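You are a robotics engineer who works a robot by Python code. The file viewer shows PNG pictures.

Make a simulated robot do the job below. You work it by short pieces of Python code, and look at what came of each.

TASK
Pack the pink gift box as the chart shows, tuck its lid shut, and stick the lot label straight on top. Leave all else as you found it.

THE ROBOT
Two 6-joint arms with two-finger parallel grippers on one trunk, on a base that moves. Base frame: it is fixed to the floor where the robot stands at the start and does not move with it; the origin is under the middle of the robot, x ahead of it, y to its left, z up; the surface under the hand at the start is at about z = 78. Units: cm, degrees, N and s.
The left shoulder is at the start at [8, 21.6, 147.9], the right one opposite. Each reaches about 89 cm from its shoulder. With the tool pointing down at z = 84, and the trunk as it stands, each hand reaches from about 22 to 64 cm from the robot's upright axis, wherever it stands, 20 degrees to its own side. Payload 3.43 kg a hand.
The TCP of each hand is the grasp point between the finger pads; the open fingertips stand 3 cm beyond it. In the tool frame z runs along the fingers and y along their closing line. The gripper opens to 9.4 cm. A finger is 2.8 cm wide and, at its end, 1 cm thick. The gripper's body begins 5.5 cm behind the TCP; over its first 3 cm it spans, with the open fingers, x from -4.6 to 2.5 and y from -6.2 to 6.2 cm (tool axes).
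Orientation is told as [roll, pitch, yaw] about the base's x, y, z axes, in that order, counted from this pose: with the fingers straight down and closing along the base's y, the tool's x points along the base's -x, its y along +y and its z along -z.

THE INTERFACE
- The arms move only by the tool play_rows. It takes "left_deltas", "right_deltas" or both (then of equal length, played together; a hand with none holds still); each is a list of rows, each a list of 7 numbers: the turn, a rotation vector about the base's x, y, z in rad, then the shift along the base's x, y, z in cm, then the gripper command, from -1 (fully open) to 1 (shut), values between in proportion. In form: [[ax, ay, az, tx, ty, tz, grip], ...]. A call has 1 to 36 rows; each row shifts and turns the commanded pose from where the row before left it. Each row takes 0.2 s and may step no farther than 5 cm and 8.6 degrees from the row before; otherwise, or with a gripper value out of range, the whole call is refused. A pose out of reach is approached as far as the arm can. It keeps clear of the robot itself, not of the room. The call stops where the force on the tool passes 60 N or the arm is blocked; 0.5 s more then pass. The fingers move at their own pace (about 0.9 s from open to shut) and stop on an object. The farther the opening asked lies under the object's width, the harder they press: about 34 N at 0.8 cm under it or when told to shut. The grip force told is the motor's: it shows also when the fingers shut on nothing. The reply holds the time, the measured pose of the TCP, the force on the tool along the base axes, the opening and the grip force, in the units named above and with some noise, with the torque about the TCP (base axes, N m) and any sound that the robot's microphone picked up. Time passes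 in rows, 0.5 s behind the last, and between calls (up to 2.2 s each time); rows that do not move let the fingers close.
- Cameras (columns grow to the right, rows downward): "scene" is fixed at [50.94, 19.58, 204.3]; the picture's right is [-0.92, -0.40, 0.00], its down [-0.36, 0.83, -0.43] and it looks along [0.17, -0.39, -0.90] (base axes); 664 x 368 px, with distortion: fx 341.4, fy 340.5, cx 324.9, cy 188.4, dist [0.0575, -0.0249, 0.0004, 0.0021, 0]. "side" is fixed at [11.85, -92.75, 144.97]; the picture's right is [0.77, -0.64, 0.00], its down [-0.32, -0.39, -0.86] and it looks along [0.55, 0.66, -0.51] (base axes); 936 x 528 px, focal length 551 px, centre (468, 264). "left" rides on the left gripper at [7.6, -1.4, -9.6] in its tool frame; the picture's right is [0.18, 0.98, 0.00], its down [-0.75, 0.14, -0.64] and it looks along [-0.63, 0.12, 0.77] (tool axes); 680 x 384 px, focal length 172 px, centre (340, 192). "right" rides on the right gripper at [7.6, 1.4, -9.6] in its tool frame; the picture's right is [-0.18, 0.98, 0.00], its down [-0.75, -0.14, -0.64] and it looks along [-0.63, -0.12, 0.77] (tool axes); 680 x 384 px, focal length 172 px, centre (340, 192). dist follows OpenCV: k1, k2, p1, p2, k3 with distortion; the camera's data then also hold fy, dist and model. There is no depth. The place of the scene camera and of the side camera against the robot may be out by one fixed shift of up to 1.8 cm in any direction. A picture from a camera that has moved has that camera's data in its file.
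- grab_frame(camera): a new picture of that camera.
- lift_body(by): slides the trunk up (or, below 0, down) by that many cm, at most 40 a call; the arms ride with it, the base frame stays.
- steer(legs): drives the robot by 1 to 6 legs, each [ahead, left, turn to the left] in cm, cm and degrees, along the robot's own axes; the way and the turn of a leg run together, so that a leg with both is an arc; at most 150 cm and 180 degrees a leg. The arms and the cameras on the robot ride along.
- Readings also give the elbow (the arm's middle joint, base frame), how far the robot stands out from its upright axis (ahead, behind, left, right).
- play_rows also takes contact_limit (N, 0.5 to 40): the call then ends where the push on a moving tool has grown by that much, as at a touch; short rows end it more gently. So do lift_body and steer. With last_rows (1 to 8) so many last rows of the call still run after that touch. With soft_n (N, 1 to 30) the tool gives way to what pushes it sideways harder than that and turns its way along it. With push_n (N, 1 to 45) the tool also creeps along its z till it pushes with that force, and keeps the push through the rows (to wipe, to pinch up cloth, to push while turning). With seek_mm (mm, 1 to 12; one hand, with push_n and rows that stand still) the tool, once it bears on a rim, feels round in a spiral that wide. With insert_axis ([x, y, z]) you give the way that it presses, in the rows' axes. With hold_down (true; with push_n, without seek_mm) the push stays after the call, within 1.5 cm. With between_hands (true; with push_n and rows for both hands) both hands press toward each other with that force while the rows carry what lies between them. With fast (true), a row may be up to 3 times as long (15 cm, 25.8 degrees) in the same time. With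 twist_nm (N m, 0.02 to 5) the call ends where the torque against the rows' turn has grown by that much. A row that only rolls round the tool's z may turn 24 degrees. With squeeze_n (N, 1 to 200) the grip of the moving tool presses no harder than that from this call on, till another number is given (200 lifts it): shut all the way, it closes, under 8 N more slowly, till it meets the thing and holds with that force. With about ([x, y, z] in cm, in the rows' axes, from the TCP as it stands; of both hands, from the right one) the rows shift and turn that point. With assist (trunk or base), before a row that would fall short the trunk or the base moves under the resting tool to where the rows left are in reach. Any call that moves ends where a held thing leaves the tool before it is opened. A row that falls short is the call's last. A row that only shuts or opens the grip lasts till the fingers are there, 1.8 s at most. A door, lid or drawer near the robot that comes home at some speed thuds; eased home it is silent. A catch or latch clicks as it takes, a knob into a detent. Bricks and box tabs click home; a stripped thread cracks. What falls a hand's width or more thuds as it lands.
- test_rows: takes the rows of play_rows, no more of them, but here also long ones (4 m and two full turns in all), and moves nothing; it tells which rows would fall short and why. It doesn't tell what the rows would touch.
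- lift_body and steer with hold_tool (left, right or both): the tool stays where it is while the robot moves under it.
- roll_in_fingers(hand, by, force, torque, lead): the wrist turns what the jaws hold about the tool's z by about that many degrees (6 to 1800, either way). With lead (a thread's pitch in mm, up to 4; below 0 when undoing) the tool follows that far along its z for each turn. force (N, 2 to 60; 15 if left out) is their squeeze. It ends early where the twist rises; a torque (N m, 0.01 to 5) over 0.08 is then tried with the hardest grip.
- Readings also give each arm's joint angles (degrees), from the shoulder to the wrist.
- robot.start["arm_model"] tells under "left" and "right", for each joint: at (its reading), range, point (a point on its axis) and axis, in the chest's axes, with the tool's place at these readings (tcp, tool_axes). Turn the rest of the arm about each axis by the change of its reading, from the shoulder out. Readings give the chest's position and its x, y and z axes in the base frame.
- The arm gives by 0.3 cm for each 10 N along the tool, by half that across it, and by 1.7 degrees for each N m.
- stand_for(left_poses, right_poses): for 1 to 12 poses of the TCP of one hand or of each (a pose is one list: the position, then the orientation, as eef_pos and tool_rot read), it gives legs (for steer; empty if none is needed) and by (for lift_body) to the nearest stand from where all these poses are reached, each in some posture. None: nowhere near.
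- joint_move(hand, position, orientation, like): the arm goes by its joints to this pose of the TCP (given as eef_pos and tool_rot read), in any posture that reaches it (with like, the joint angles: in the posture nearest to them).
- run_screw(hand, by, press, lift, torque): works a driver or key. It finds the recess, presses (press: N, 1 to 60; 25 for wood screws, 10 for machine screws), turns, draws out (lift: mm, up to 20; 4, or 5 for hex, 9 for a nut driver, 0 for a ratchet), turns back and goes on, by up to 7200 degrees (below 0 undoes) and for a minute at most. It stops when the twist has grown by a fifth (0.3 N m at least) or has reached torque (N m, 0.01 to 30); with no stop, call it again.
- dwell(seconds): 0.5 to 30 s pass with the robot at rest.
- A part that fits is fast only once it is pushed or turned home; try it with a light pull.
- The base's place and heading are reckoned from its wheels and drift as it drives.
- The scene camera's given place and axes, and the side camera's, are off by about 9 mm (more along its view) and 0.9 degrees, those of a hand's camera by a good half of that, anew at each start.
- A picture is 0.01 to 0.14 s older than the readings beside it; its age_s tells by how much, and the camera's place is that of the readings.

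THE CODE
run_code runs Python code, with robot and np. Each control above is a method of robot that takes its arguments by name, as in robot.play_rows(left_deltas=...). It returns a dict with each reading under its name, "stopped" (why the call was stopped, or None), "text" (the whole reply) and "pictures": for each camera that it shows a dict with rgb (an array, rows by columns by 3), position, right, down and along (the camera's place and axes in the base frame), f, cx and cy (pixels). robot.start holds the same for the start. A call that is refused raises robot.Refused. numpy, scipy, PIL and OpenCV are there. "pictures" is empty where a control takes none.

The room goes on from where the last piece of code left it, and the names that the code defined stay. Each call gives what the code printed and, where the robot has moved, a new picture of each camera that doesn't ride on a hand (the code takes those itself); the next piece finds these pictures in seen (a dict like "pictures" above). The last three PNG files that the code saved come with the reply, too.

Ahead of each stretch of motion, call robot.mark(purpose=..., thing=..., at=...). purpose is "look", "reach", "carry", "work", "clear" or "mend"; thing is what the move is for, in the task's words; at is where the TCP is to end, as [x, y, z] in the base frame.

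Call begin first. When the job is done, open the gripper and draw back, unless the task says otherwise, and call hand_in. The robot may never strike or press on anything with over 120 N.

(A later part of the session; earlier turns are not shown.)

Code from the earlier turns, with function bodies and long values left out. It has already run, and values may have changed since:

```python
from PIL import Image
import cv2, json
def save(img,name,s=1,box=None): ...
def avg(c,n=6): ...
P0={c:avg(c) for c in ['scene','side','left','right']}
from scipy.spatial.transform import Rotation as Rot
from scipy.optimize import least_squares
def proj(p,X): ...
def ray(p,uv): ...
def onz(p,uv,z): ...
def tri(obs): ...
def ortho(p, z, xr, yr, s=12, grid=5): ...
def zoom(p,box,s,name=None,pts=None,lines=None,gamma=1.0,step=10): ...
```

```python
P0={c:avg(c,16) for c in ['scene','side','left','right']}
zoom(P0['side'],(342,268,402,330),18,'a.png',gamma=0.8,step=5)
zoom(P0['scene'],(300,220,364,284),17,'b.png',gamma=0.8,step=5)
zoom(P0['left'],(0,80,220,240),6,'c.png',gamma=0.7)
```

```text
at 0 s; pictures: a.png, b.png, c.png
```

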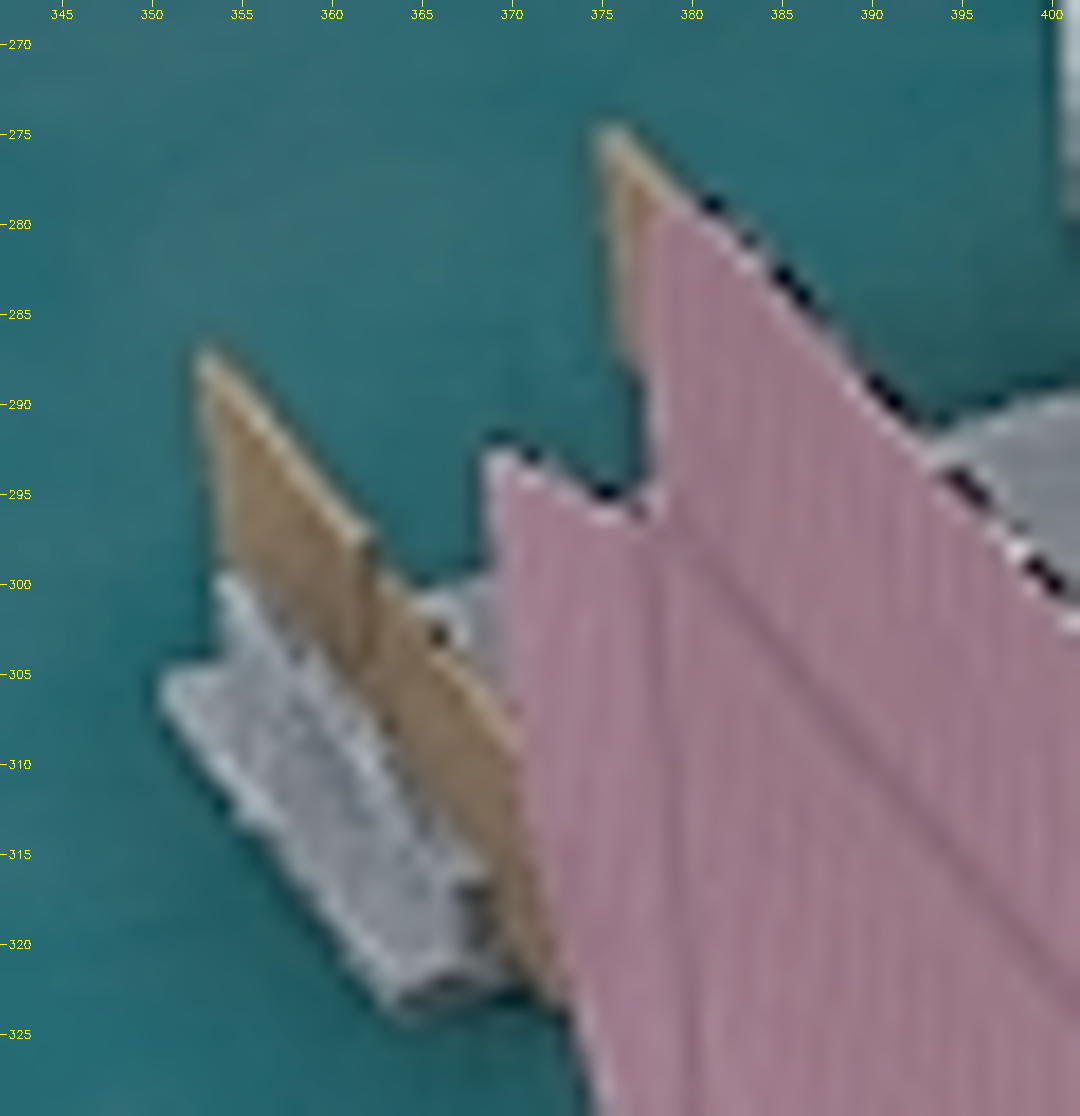

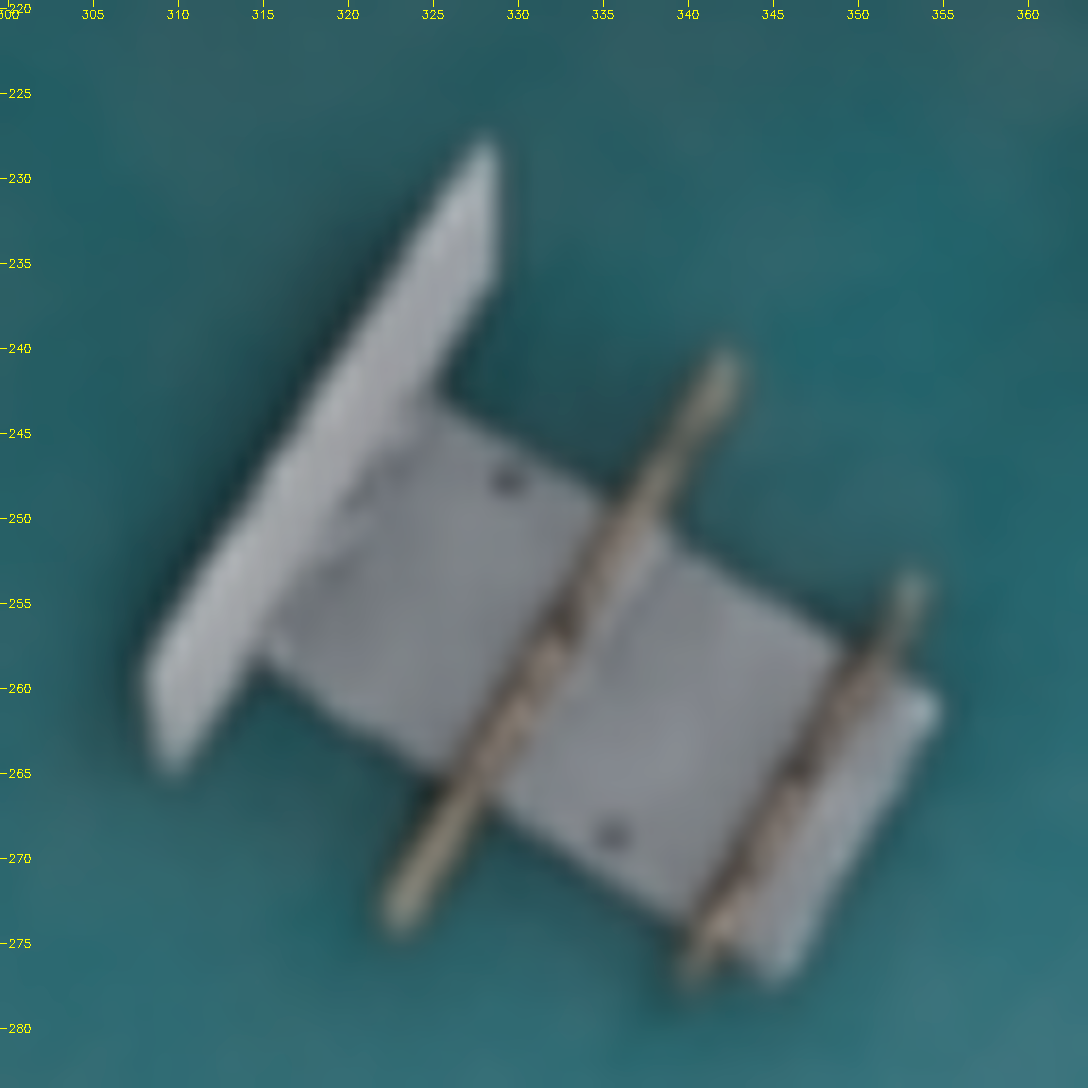

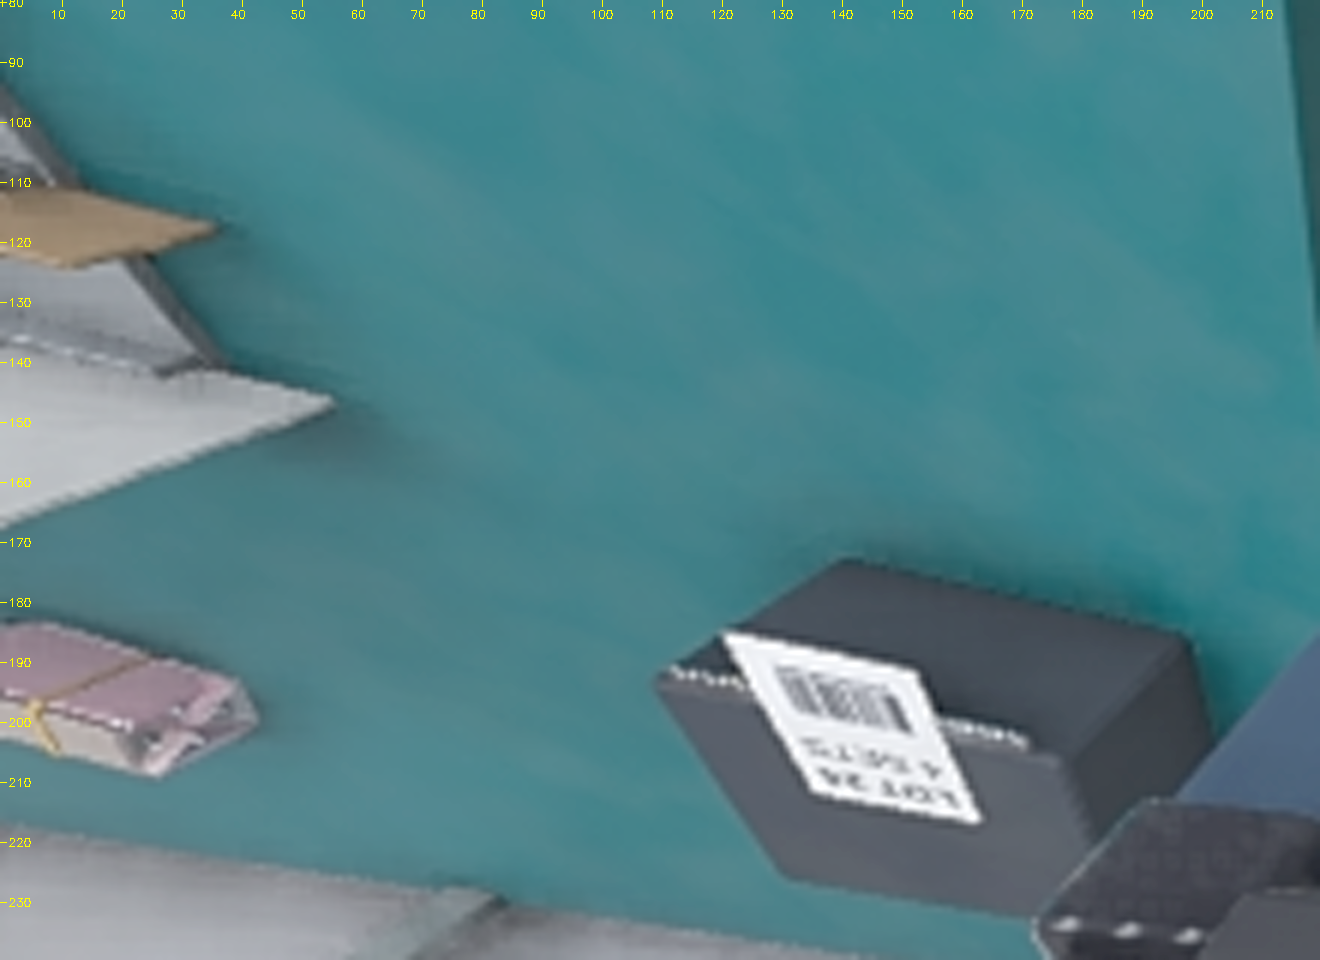

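```python
zoom(P0['right'],(455,92,525,148),18,'a.png',gamma=1.0,step=5)
zoom(P0['side'],(520,380,630,500),9,'b.png',gamma=1.0,step=5)
zoom(P0['right'],(170,135,260,210),12,'c.png',gamma=1.0,step=5)
```

```text
at 0 s; pictures: a.png, b.png, c.png
```

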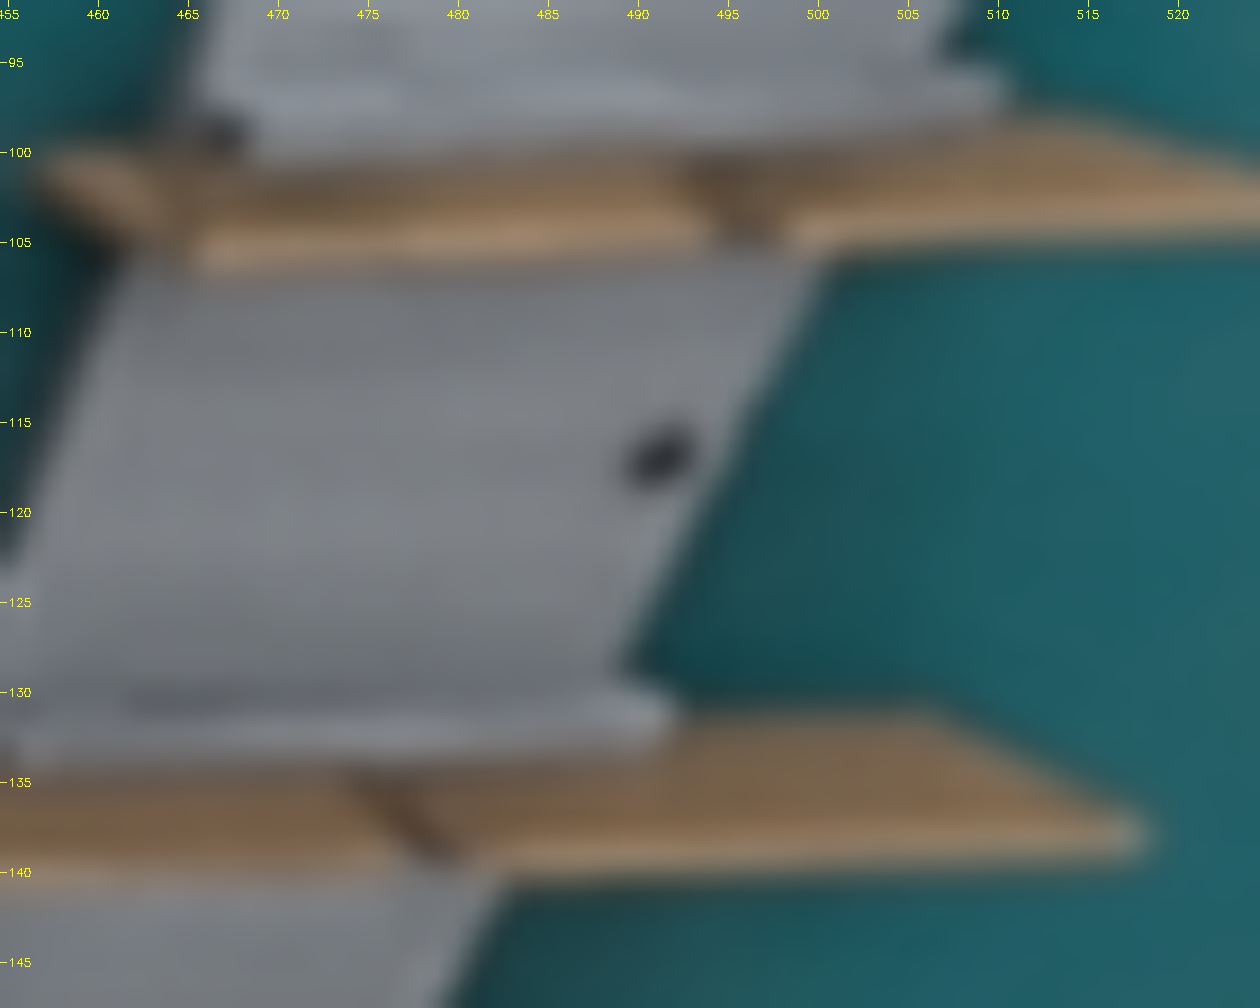

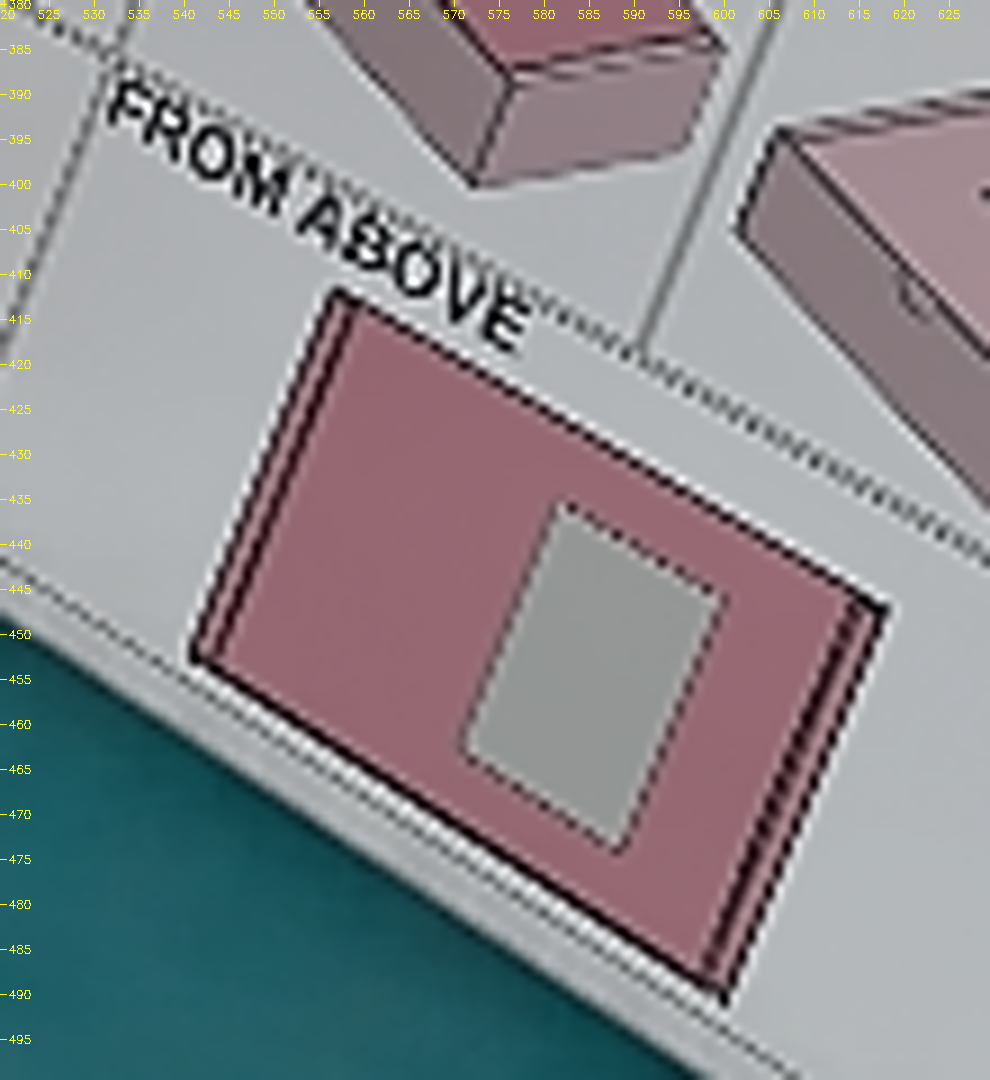

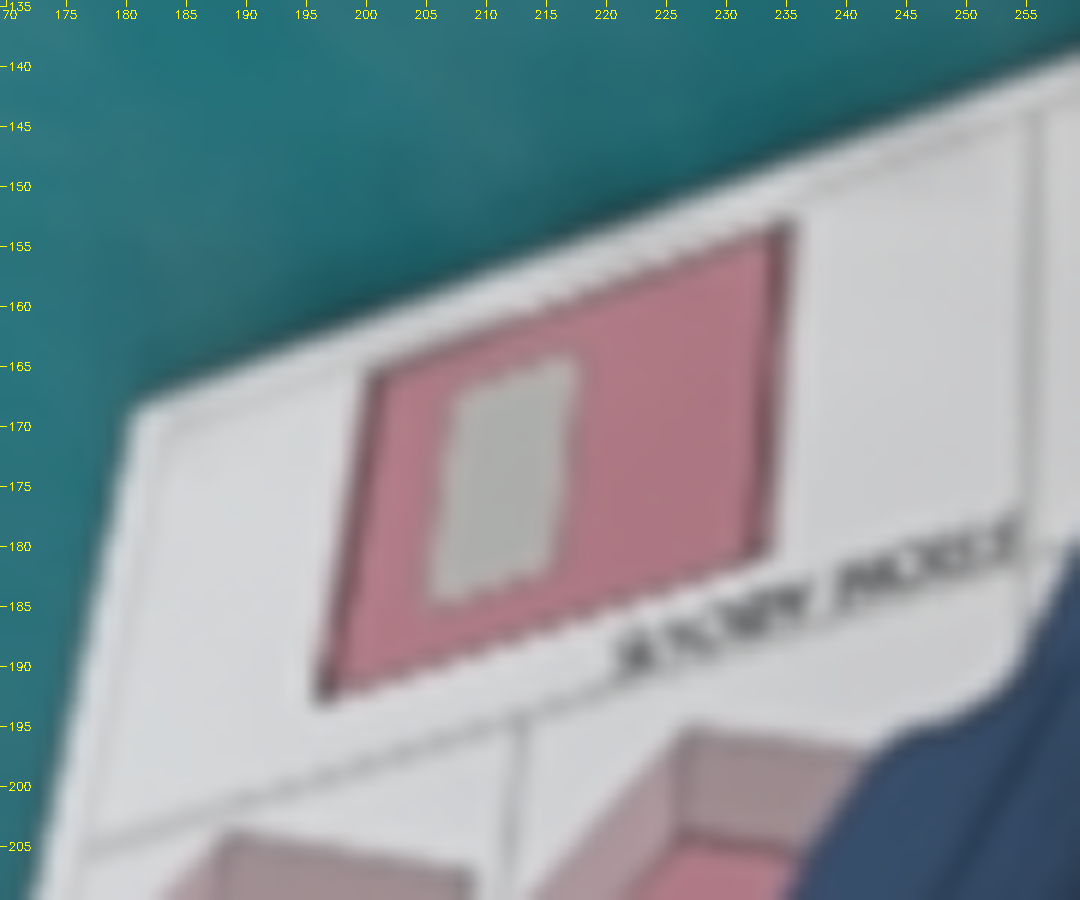

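```python
zoom(P0['scene'],(365,160,465,260),11,'a.png',gamma=0.9,step=5)
zoom(P0['scene'],(230,265,300,330),15,'b.png',gamma=0.7,step=5)
zoom(P0['side'],(350,190,460,305),10,'c.png',gamma=0.6,step=5)
```

```text
at 0 s; pictures: a.png, b.png, c.png
```

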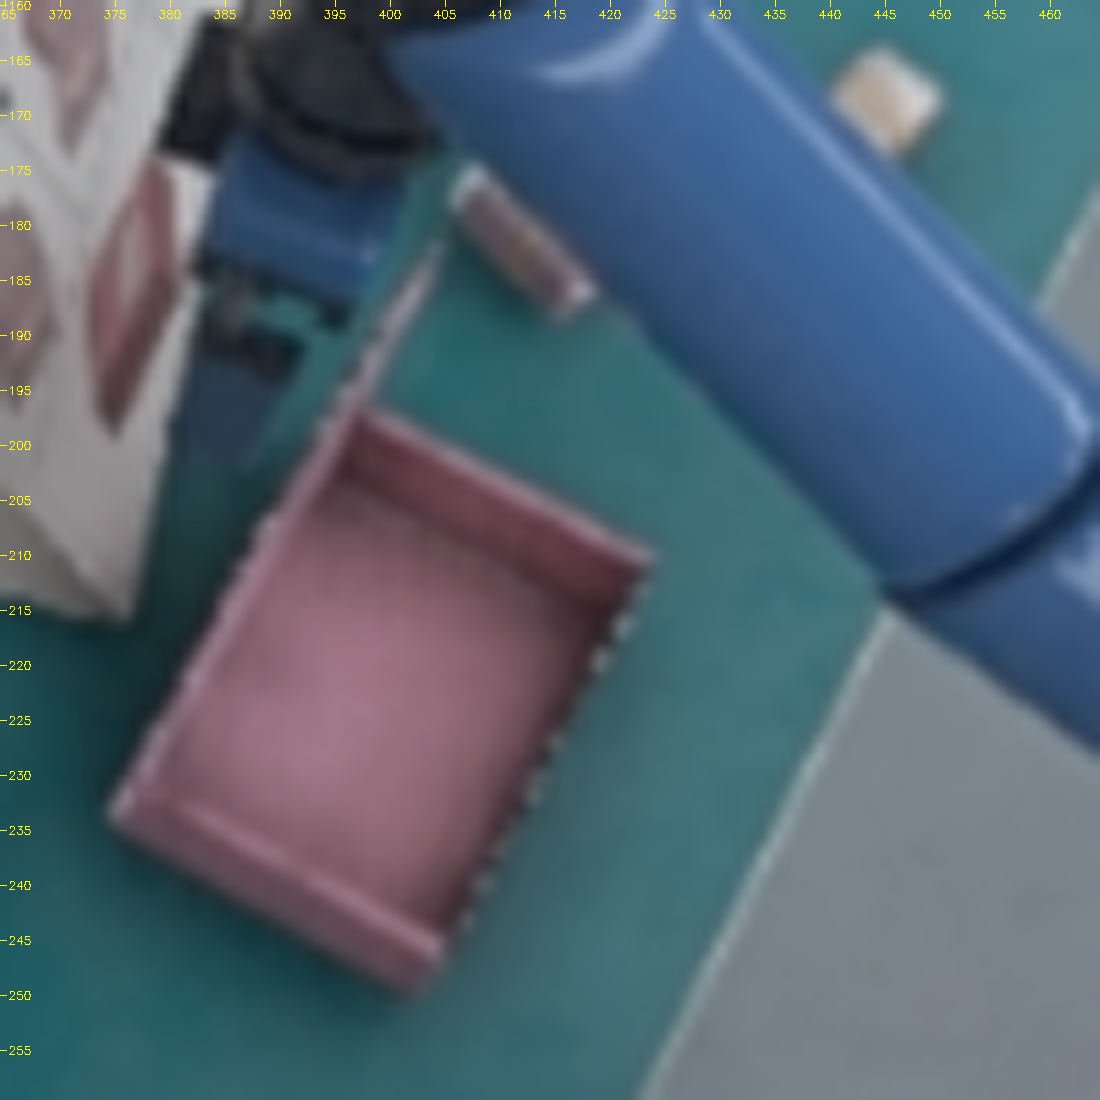

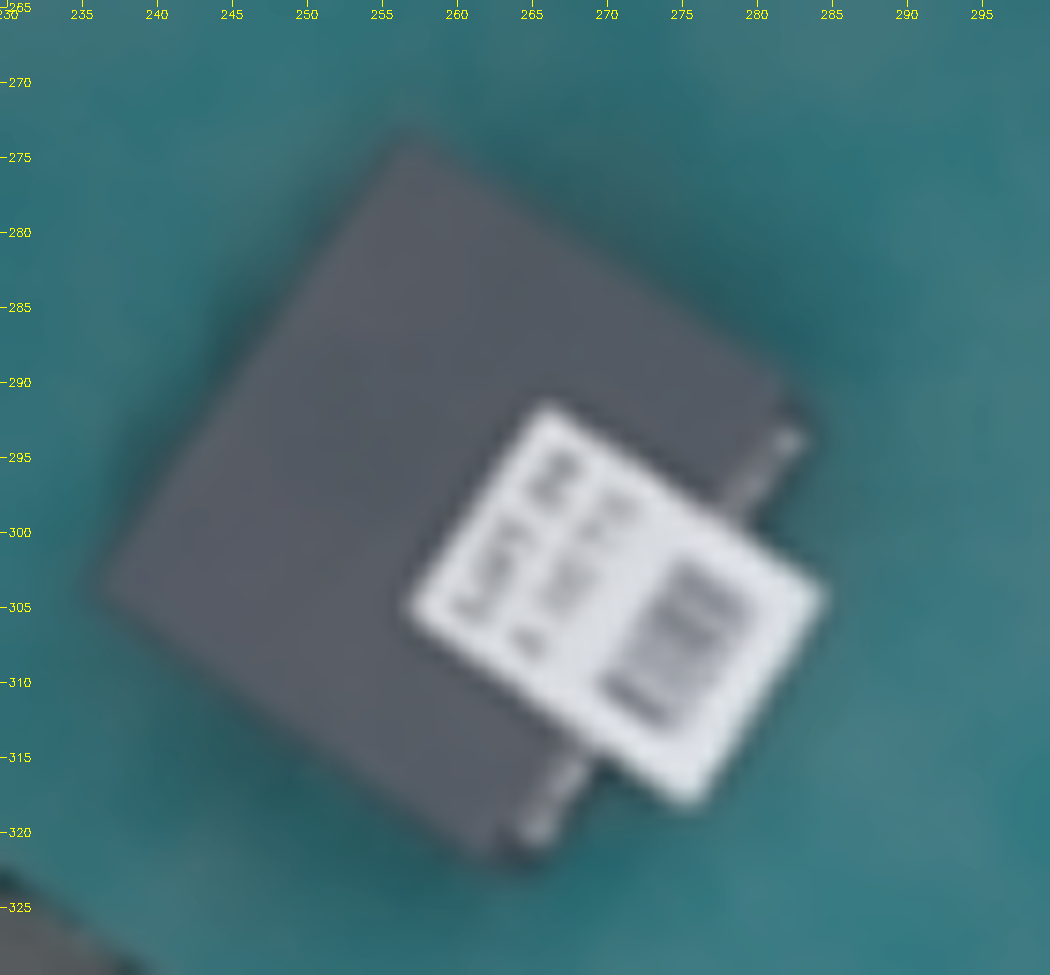

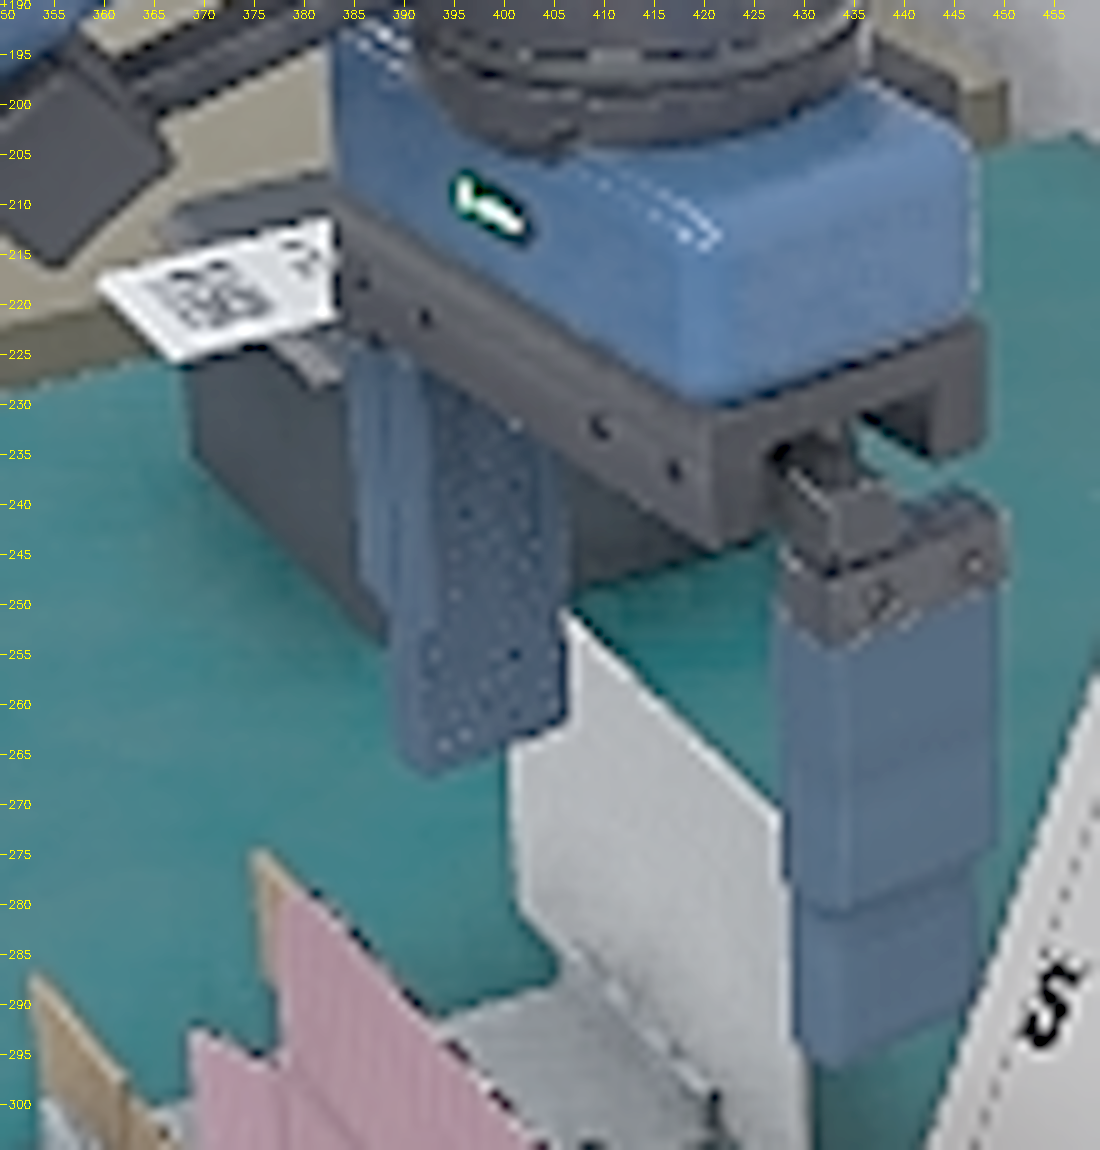

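```python
zoom(P0['right'],(200,135,480,275),5,'a.png',gamma=0.55,step=10)
zoom(P0['left'],(200,135,480,275),5,'b.png',gamma=0.55,step=10)
zoom(P0['right'],(505,150,645,230),10,'c.png',gamma=0.6,step=5)
```

```text
at 0 s; pictures: a.png, b.png, c.png
```

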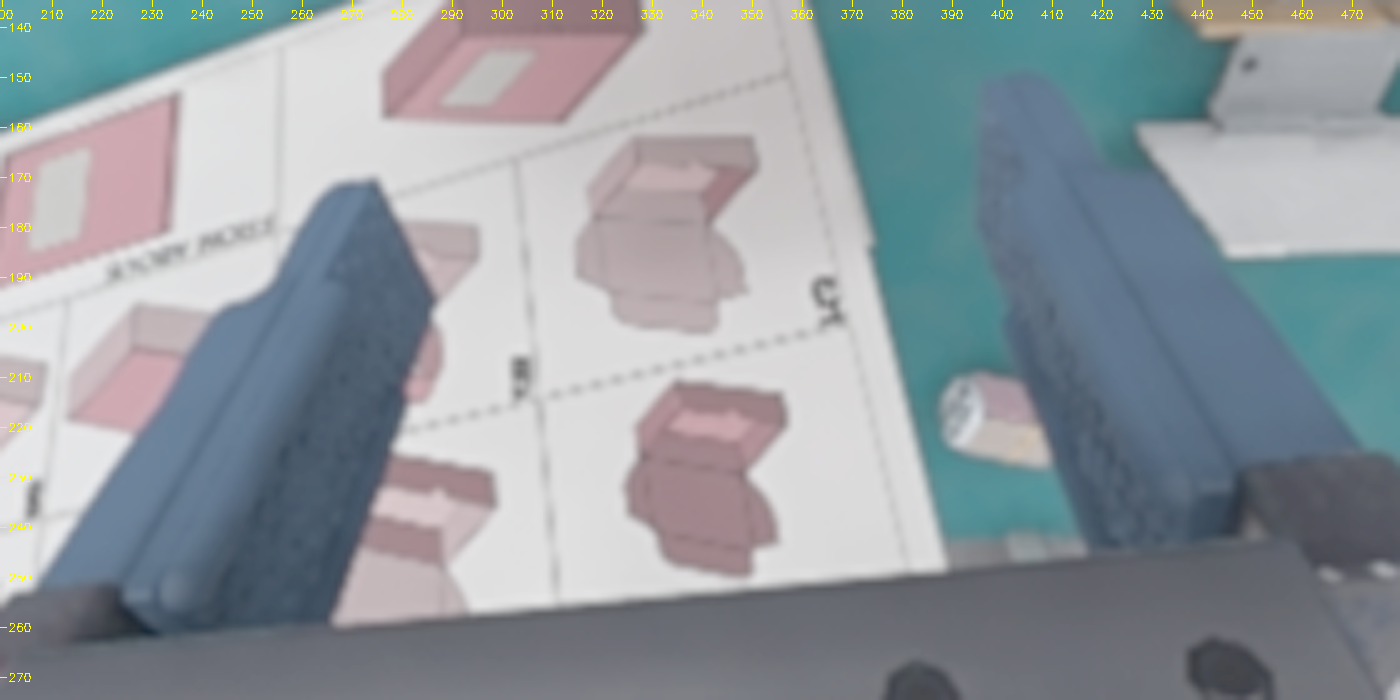

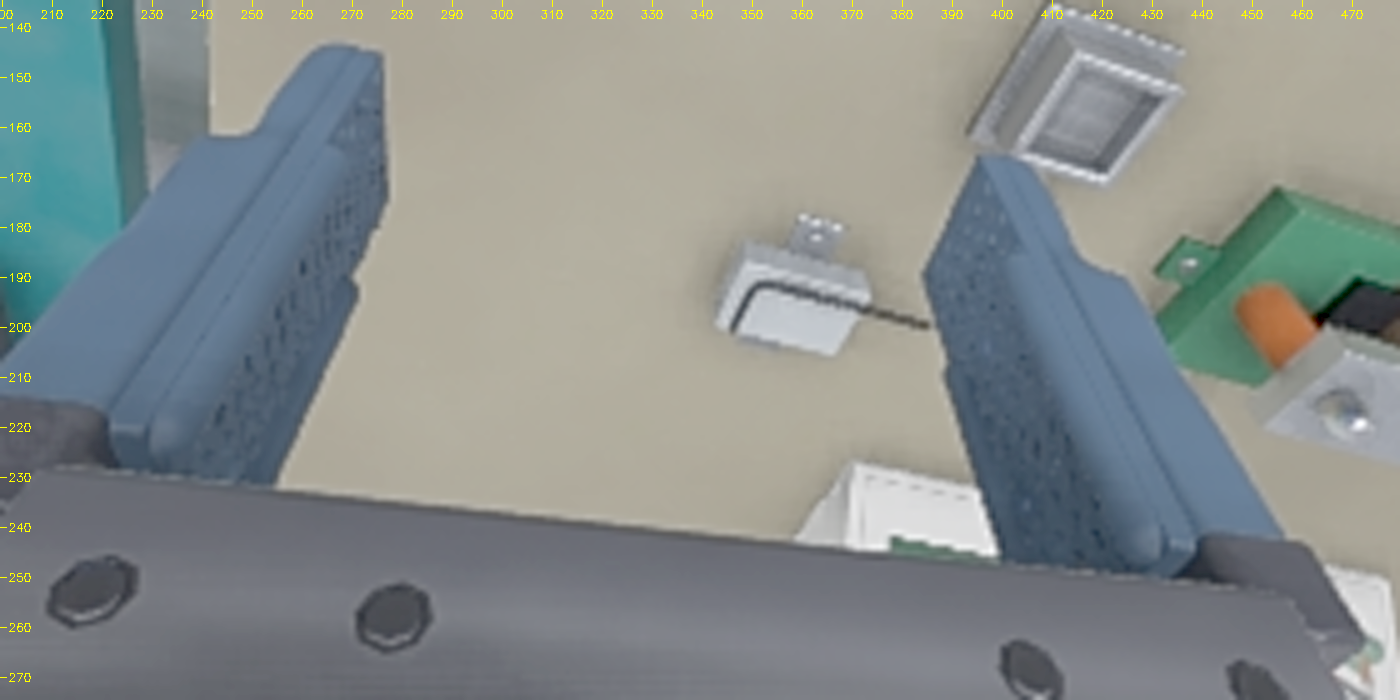

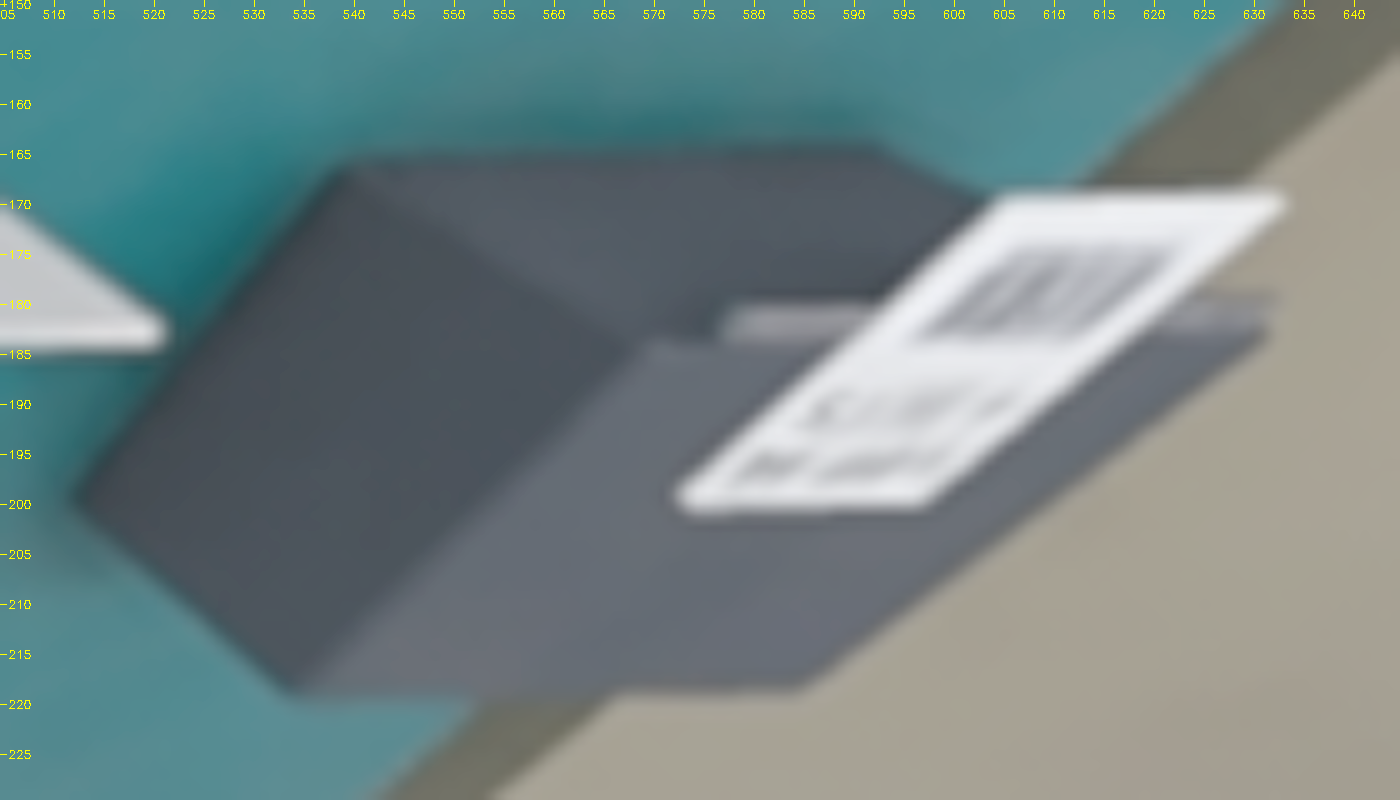

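```python
R0=np.diag([-1.,1.,-1.])
def Rof(rpy): return Rot.from_euler('xyz',rpy,degrees=True).as_matrix()@R0
def rpyof(R): return Rot.from_matrix(R@R0.T).as_euler('xyz',degrees=True)
def snap(cams=('scene','side','left','right'),n=10):
    out={}; rs=[]
    for c in cams:
        L=[robot.grab_frame(camera=c) for _ in range(n)]
        ps=[r['pictures'][c] for r in L]; rs+=L
        p=dict(ps[0]); p['rgb']=np.mean([q['rgb'].astype(float) for q in ps],0).round().astype(np.uint8)
        for k in ['position','right','down','along']: p[k]=np.mean([q[k] for q in ps],0)
        p['cam']=c; out[c]=p
    return out,rs
S0,rs=snap()
print(rs[0].keys())
print(np.array([r['right_eef_pos'] for r in rs]).std(0) if 'right_eef_pos' in rs[0] else None)
print(np.array([r['pictures']['right']['position'] for r in rs[30:]]))
def blob(p,uv,r=9):
    g=p['rgb'].astype(float).mean(2); u,v=int(uv[0]),int(uv[1])
    w=g[v-r:v+r+1,u-r:u+r+1]; m=(w<(w.min()+np.percentile(w,80))/2).astype(np.uint8)
    m=cv2.morphologyEx(m,cv2.MORPH_CLOSE,np.ones((3,3)))
    yy,xx=np.nonzero(m); return (round(u-r+xx.mean(),1),round(v-r+yy.mean(),1))
print([blob(S0['right'],q,11) for q in [(206,288),(253,285),(384,274),(446,270)]])
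print([blob(S0['left'],q,11) for q in [(218,253),(278,258),(406,269),(452,273)]])
```

```text
dict_keys(['stopped', 'text', 'taken', 'pictures'])
None
[[ 43.81 -32.06 113.54]
 [ 43.81 -32.06 113.54]
 [ 43.81 -32.06 113.54]
 [ 43.81 -32.06 113.54]
 [ 43.81 -32.06 113.54]
 [ 43.81 -32.06 113.54]
 [ 43.81 -32.06 113.54]
 [ 43.81 -32.06 113.54]
 [ 43.81 -32.06 113.54]
 [ 43.81 -32.06 113.54]]
[(np.float64(206.1), np.float64(286.8)), (np.float64(253.0), np.float64(283.6)), (np.float64(384.0), np.float64(274.7)), (np.float64(445.4), np.float64(269.5))]
[(np.float64(218.0), np.float64(252.8)), (np.float64(278.2), np.float64(258.2)), (np.float64(405.7), np.float64(269.1)), (np.float64(451.4), np.float64(273.1))]
at 0 s; pictures: none, as the robot has not moved
```

```python
for c in P0: P0[c]['cam']=c
CAMT={}
for h in ['left','right']:
    p=P0[h]; R=Rof(robot.start[h+'_tool_rot']); t=np.array(robot.start[h+'_eef_pos'])
    print(h,R.T@(p['position']-t),R.T@p['right'],R.T@p['down'],R.T@p['along'])
    p['tool']=(t,R)
print(robot.start['right_eef_pos'],robot.start['right_tool_rot'])
def corr(p,e):
    q=dict(p); C=np.stack([p['right'],p['down'],p['along']],1)
    q['position']=p['position']+C@e[:3]
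    C2=C@Rot.from_rotvec(np.radians(e[3:6])).as_matrix()
    q['right'],q['down'],q['along']=C2.T
    return q
OBS=[] # (picture, name, uv, sigma)
def add(p,d,s=0.6):
    for k,v in d.items(): OBS.append((p,k,np.array(v,float),s))
add(P0['side'],dict(bFRb=(358.5,454.8),bFRt=(356.3,432.5),bRRb=(426.5,424.5),bRRt=(425.3,402.5),bFLt=(317.5,366.3),bRLt=(380,343.7),iRLb=(382.5,366),
  lidL=(378,296.5),lidR=(418.5,342.5),flapL=(368.8,292.8),flapR=(432.8,369),sTL=(353,287),lTL=(375.3,274.5),padBR=(430.3,310),scr2=(409,304.6),rkFL=(350.7,305),rkFR=(363.7,322.5),
  labFL=(359,217.8),labFR=(367,225.7),padBL=(402,280.5),sSlot=(362,298.5),dFLb=(368.7,235)))
add(P0['right'],dict(bRRt=(287.5,90.3),bRLt=(402,85.7),iRLb=(391,81.5),iRRb=(297,85),lidL=(421,104.5),lidR=(272.5,111),flapL=(453,99.3),flapR=(242,107.3),
  sTL=(528,102.8),sTR=(465.5,105.7),lTL=(518.3,138),lTR=(440,140.7),lBL=(507,131.3),lBR=(433.5,134),padTL=(521,182.7),padTR=(445,184.7),padBR=(427,160),padBL=(489,158),
  scr1=(491.3,117),scr2=(449.5,147.4),rkFL=(509,89),rkFR=(466.5,90.5),labFL=(633.5,169),labFR=(604.5,169.2),labRR=(572,200.3),labRL=(597.5,200.3),sSlot=(496.3,104.3),lSlot=(479.3,139.2),
  dRRt=(533.5,219.2),dRLt=(585,218.7),dFRt=(569.5,183.7),dFRb=(538,165.7),dFLb=(592.5,164),dFLt=(632,183)))
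add(P0['scene'],dict(scr2=(329.4,247.8),scr1=(335.5,268.7),rkFL=(345.2,277.5),rkFR=(355,261),padTR=(328.3,227.7),padTL=(308.2,259.5),padBL=(309.7,265),padBR=(328.5,236),
  labFL=(275.5,318.7),labFR=(284.8,304.2),labRR=(265.8,291),labRL=(256.3,305.2),dRRt=(256.8,272.7),dRLt=(235.5,303.7),bFRt=(424.3,209.8),bFLt=(404.8,247),sSlot=(346.5,264.8),lSlot=(332.6,256.1),lTR=(342.5,240),sTR=(353.4,253.2)),0.5)
add(P0['left'],dict(labFR=(119.7,184.7),labFL=(152.7,191.3),labRL=(163.3,216.7),labRR=(135,211.7),dFRb=(140.5,172.7),dFLb=(198,185.7),dFLt=(176.3,206.5),dFRt=(108.5,193.3),dRRt=(130,226),padBL=(56,146.7),lBL=(36.5,117.7),lTL=(11,123.8)),0.7)
# tool-frame points: (picture, hand pose, kind, uv)
TOBS=[]
def tadd(p,tool,d,s=0.6):
    for k,v in d.items(): TOBS.append((p,tool,k,np.array(v,float),s))
tadd(P0['right'],P0['right']['tool'],{'s-2':(206.1,286.8),'s-1':(253,283.6),'s1':(384,274.7),'s2':(445.4,269.5)},0.6)
tadd(P0['left'],P0['left']['tool'],{'s-2':(218,252.8),'s-1':(278.2,258.2),'s1':(405.7,269.1),'s2':(451.4,273.1)},0.6)
tadd(P0['right'],P0['right']['tool'],{'f-+':(275,170.7),'f--':(286.5,194.5),'f++':(396,151),'f+-':(395.3,181)},1.2)
tadd(P0['left'],P0['left']['tool'],{'f-+':(276,145.7),'f--':(277.3,176),'f++':(395.7,165.8),'f+-':(384.3,189.3)},1.2)
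tadd(P0['side'],P0['right']['tool'],{'s2':(386,217.8),'s1':(392,221.3),'s-1':(409.5,232.3),'s-2':(417,236.7),'f++':(392.5,267.3),'f+-':(406.3,262)},0.6)
def tpt(k,g):
    if k[0]=='s':
        i=int(k[1:]); return np.array([g[0],np.sign(i)*g[1+abs(i)],g[1]])
    return np.array([(1 if k[2]=='+' else -1)*g[4],(1 if k[1]=='+' else -1)*4.7,3.0])
CN=['scene','side','left','right']
FLAT=['bFRb','bRRb','dFRb','dFLb']
def BA(verbose=True,extra=None):
    global E,PT,G,ZT
    names=sorted({o[1] for o in OBS}); names=[n for n in names if sum(o[1]==n for o in OBS)>1 or n in FLAT]
    X0=[]
    for n in names:
        ob=[(o[0],o[2]) for o in OBS if o[1]==n]
        X0.append(tri(ob)[0] if len(ob)>1 else onz(ob[0][0],ob[0][1],78))
    idx={n:i for i,n in enumerate(names)}
    x0=np.r_[np.zeros(24),[2.5,-6,2,4,1.3],78,np.ravel(X0)]
    def f(x,det=False):
        e={c:x[6*i:6*i+6] for i,c in enumerate(CN)}; g=x[24:29]; zt=x[29]; X=x[30:].reshape(-1,3); r=[]; lab=[]
        cache={}
        def cp(p):
            if id(p) not in cache: cache[id(p)]=corr(p,e[p['cam']])
            return cache[id(p)]
        for p,n,uv,s in OBS:
            if n in idx: r+=list((proj(cp(p),X[idx[n]])-uv)/s); lab+=[(p['cam'],n)]*2
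        for p,(t,R),k,uv,s in TOBS:
            r+=list((proj(cp(p),t+R@tpt(k,g))-uv)/s); lab+=[(p['cam'],k)]*2
        for c in CN:
            sp,sr=(1.0,0.6) if c in('scene','side') else (0.3,0.35)
            r+=list(e[c][:3]/sp)+list(e[c][3:]/sr); lab+=[(c,'prior')]*6
        for n in FLAT:
            r.append((X[idx[n]][2]-zt)/0.1); lab.append((n,'flat'))
        r.append((zt-78)/0.5); lab.append(('zt',''))
        if extra: 
            rr=extra({n:X[i] for n,i in idx.items()},zt,g,e); r+=list(rr); lab+=[('extra','')]*len(rr)
        return (np.array(r),lab) if det else np.array(r)
    s=least_squares(f,x0,loss='soft_l1',f_scale=2)
    x=s.x; E={c:x[6*i:6*i+6] for i,c in enumerate(CN)}; G=x[24:29]; ZT=x[29]; PT={n:x[30+3*i:33+3*i] for n,i in idx.items()}
    r,lab=f(x,True)
    if verbose:
        print('rms',np.sqrt((r**2).mean()),'ZT',ZT,'G',G)
        for c in CN: print(c,E[c])
        print([(l,round(float(v),1)) for l,v in zip(lab,r) if abs(v)>2])
        for n in names: print(n,PT[n])
def C(p): return corr(p,E[p['cam']])
BA()
```

```text
left [ 7.45 -1.54 -9.63] [0.19 0.98 0.  ] [-0.75  0.14 -0.64] [-0.63  0.12  0.77]
right [ 7.63  1.34 -9.52] [-0.19  0.98  0.  ] [-0.75 -0.14 -0.64] [-0.63 -0.12  0.77]
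[51.44, -33.39, 104.02] [0.0, 0.0, 0.1]
rms 0.46911175737670746 ZT 78.03377957924633 G [ 2.33 -6.25  2.15  3.9   1.32]
scene [-0.38  0.28 -0.96 -0.14 -0.11  0.1 ]
side [-0.09 -0.99 -0.19 -0.58  0.21 -0.33]
left [ 0.38 -0.48  0.34 -0.04  0.3   0.23]
right [ 0.4  -0.68  0.55  0.11  0.1  -0.61]
[(('right', 'prior'), -2.3)]
bFLt [ 38.11 -21.97  82.8 ]
bFRb [ 35.75 -38.72  78.03]
bFRt [ 35.85 -38.82  82.88]
bRLt [ 49.47 -23.42  82.7 ]
bRRb [ 47.21 -40.39  78.03]
bRRt [ 47.05 -40.47  83.04]
dFLb [73.6  21.38 78.07]
dFLt [73.68 21.24 85.22]
dFRb [72.1   9.63 78.  ]
dFRt [72.07  9.65 85.07]
dRLt [84.09 19.75 85.21]
dRRt [82.46  8.09 85.18]
flapL [ 49.93 -20.46  91.93]
flapR [ 46.7  -43.34  92.11]
iRLb [ 49.37 -23.97  77.92]
lBL [61.77 -1.45 78.6 ]
lSlot [60.92 -8.57 81.71]
lTL [61.86 -1.58 81.69]
lTR [ 59.97 -15.66  81.65]
labFL [69.87 18.55 85.26]
labFR [69.08 13.39 85.3 ]
labRL [77.37 17.48 85.55]
labRR [76.6  12.32 85.52]
lidL [ 49.44 -24.36  93.43]
lidR [ 47.23 -39.29  94.17]
padBL [67.65 -2.8  78.54]
padBR [ 65.89 -15.99  78.42]
padTL [67.75 -2.76 87.5 ]
padTR [ 65.95 -16.13  87.44]
rkFL [54.01 -4.04 78.4 ]
rkFR [ 52.98 -11.15  78.43]
sSlot [55.05 -7.71 81.61]
sTL [55.66 -2.84 81.7 ]
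sTR [ 54.41 -12.65  81.61]
scr1 [58.39 -5.45 78.55]
scr2 [ 63.54 -11.77  78.53]
at 0 s; pictures: none, as the robot has not moved
```

```python
zoom(P0['side'],(415,450,485,505),16,'a.png',step=5)
zoom(P0['right'],(70,0,250,105),8,'b.png',step=5)
im1=zoom(P0['side'],(225,245,270,295),12,step=5); im2=zoom(P0['left'],(85,0,155,50),12,step=5)
save(np.hstack([im1,im2]),'c.png')
```

```text
at 0 s; pictures: a.png, b.png, c.png
```

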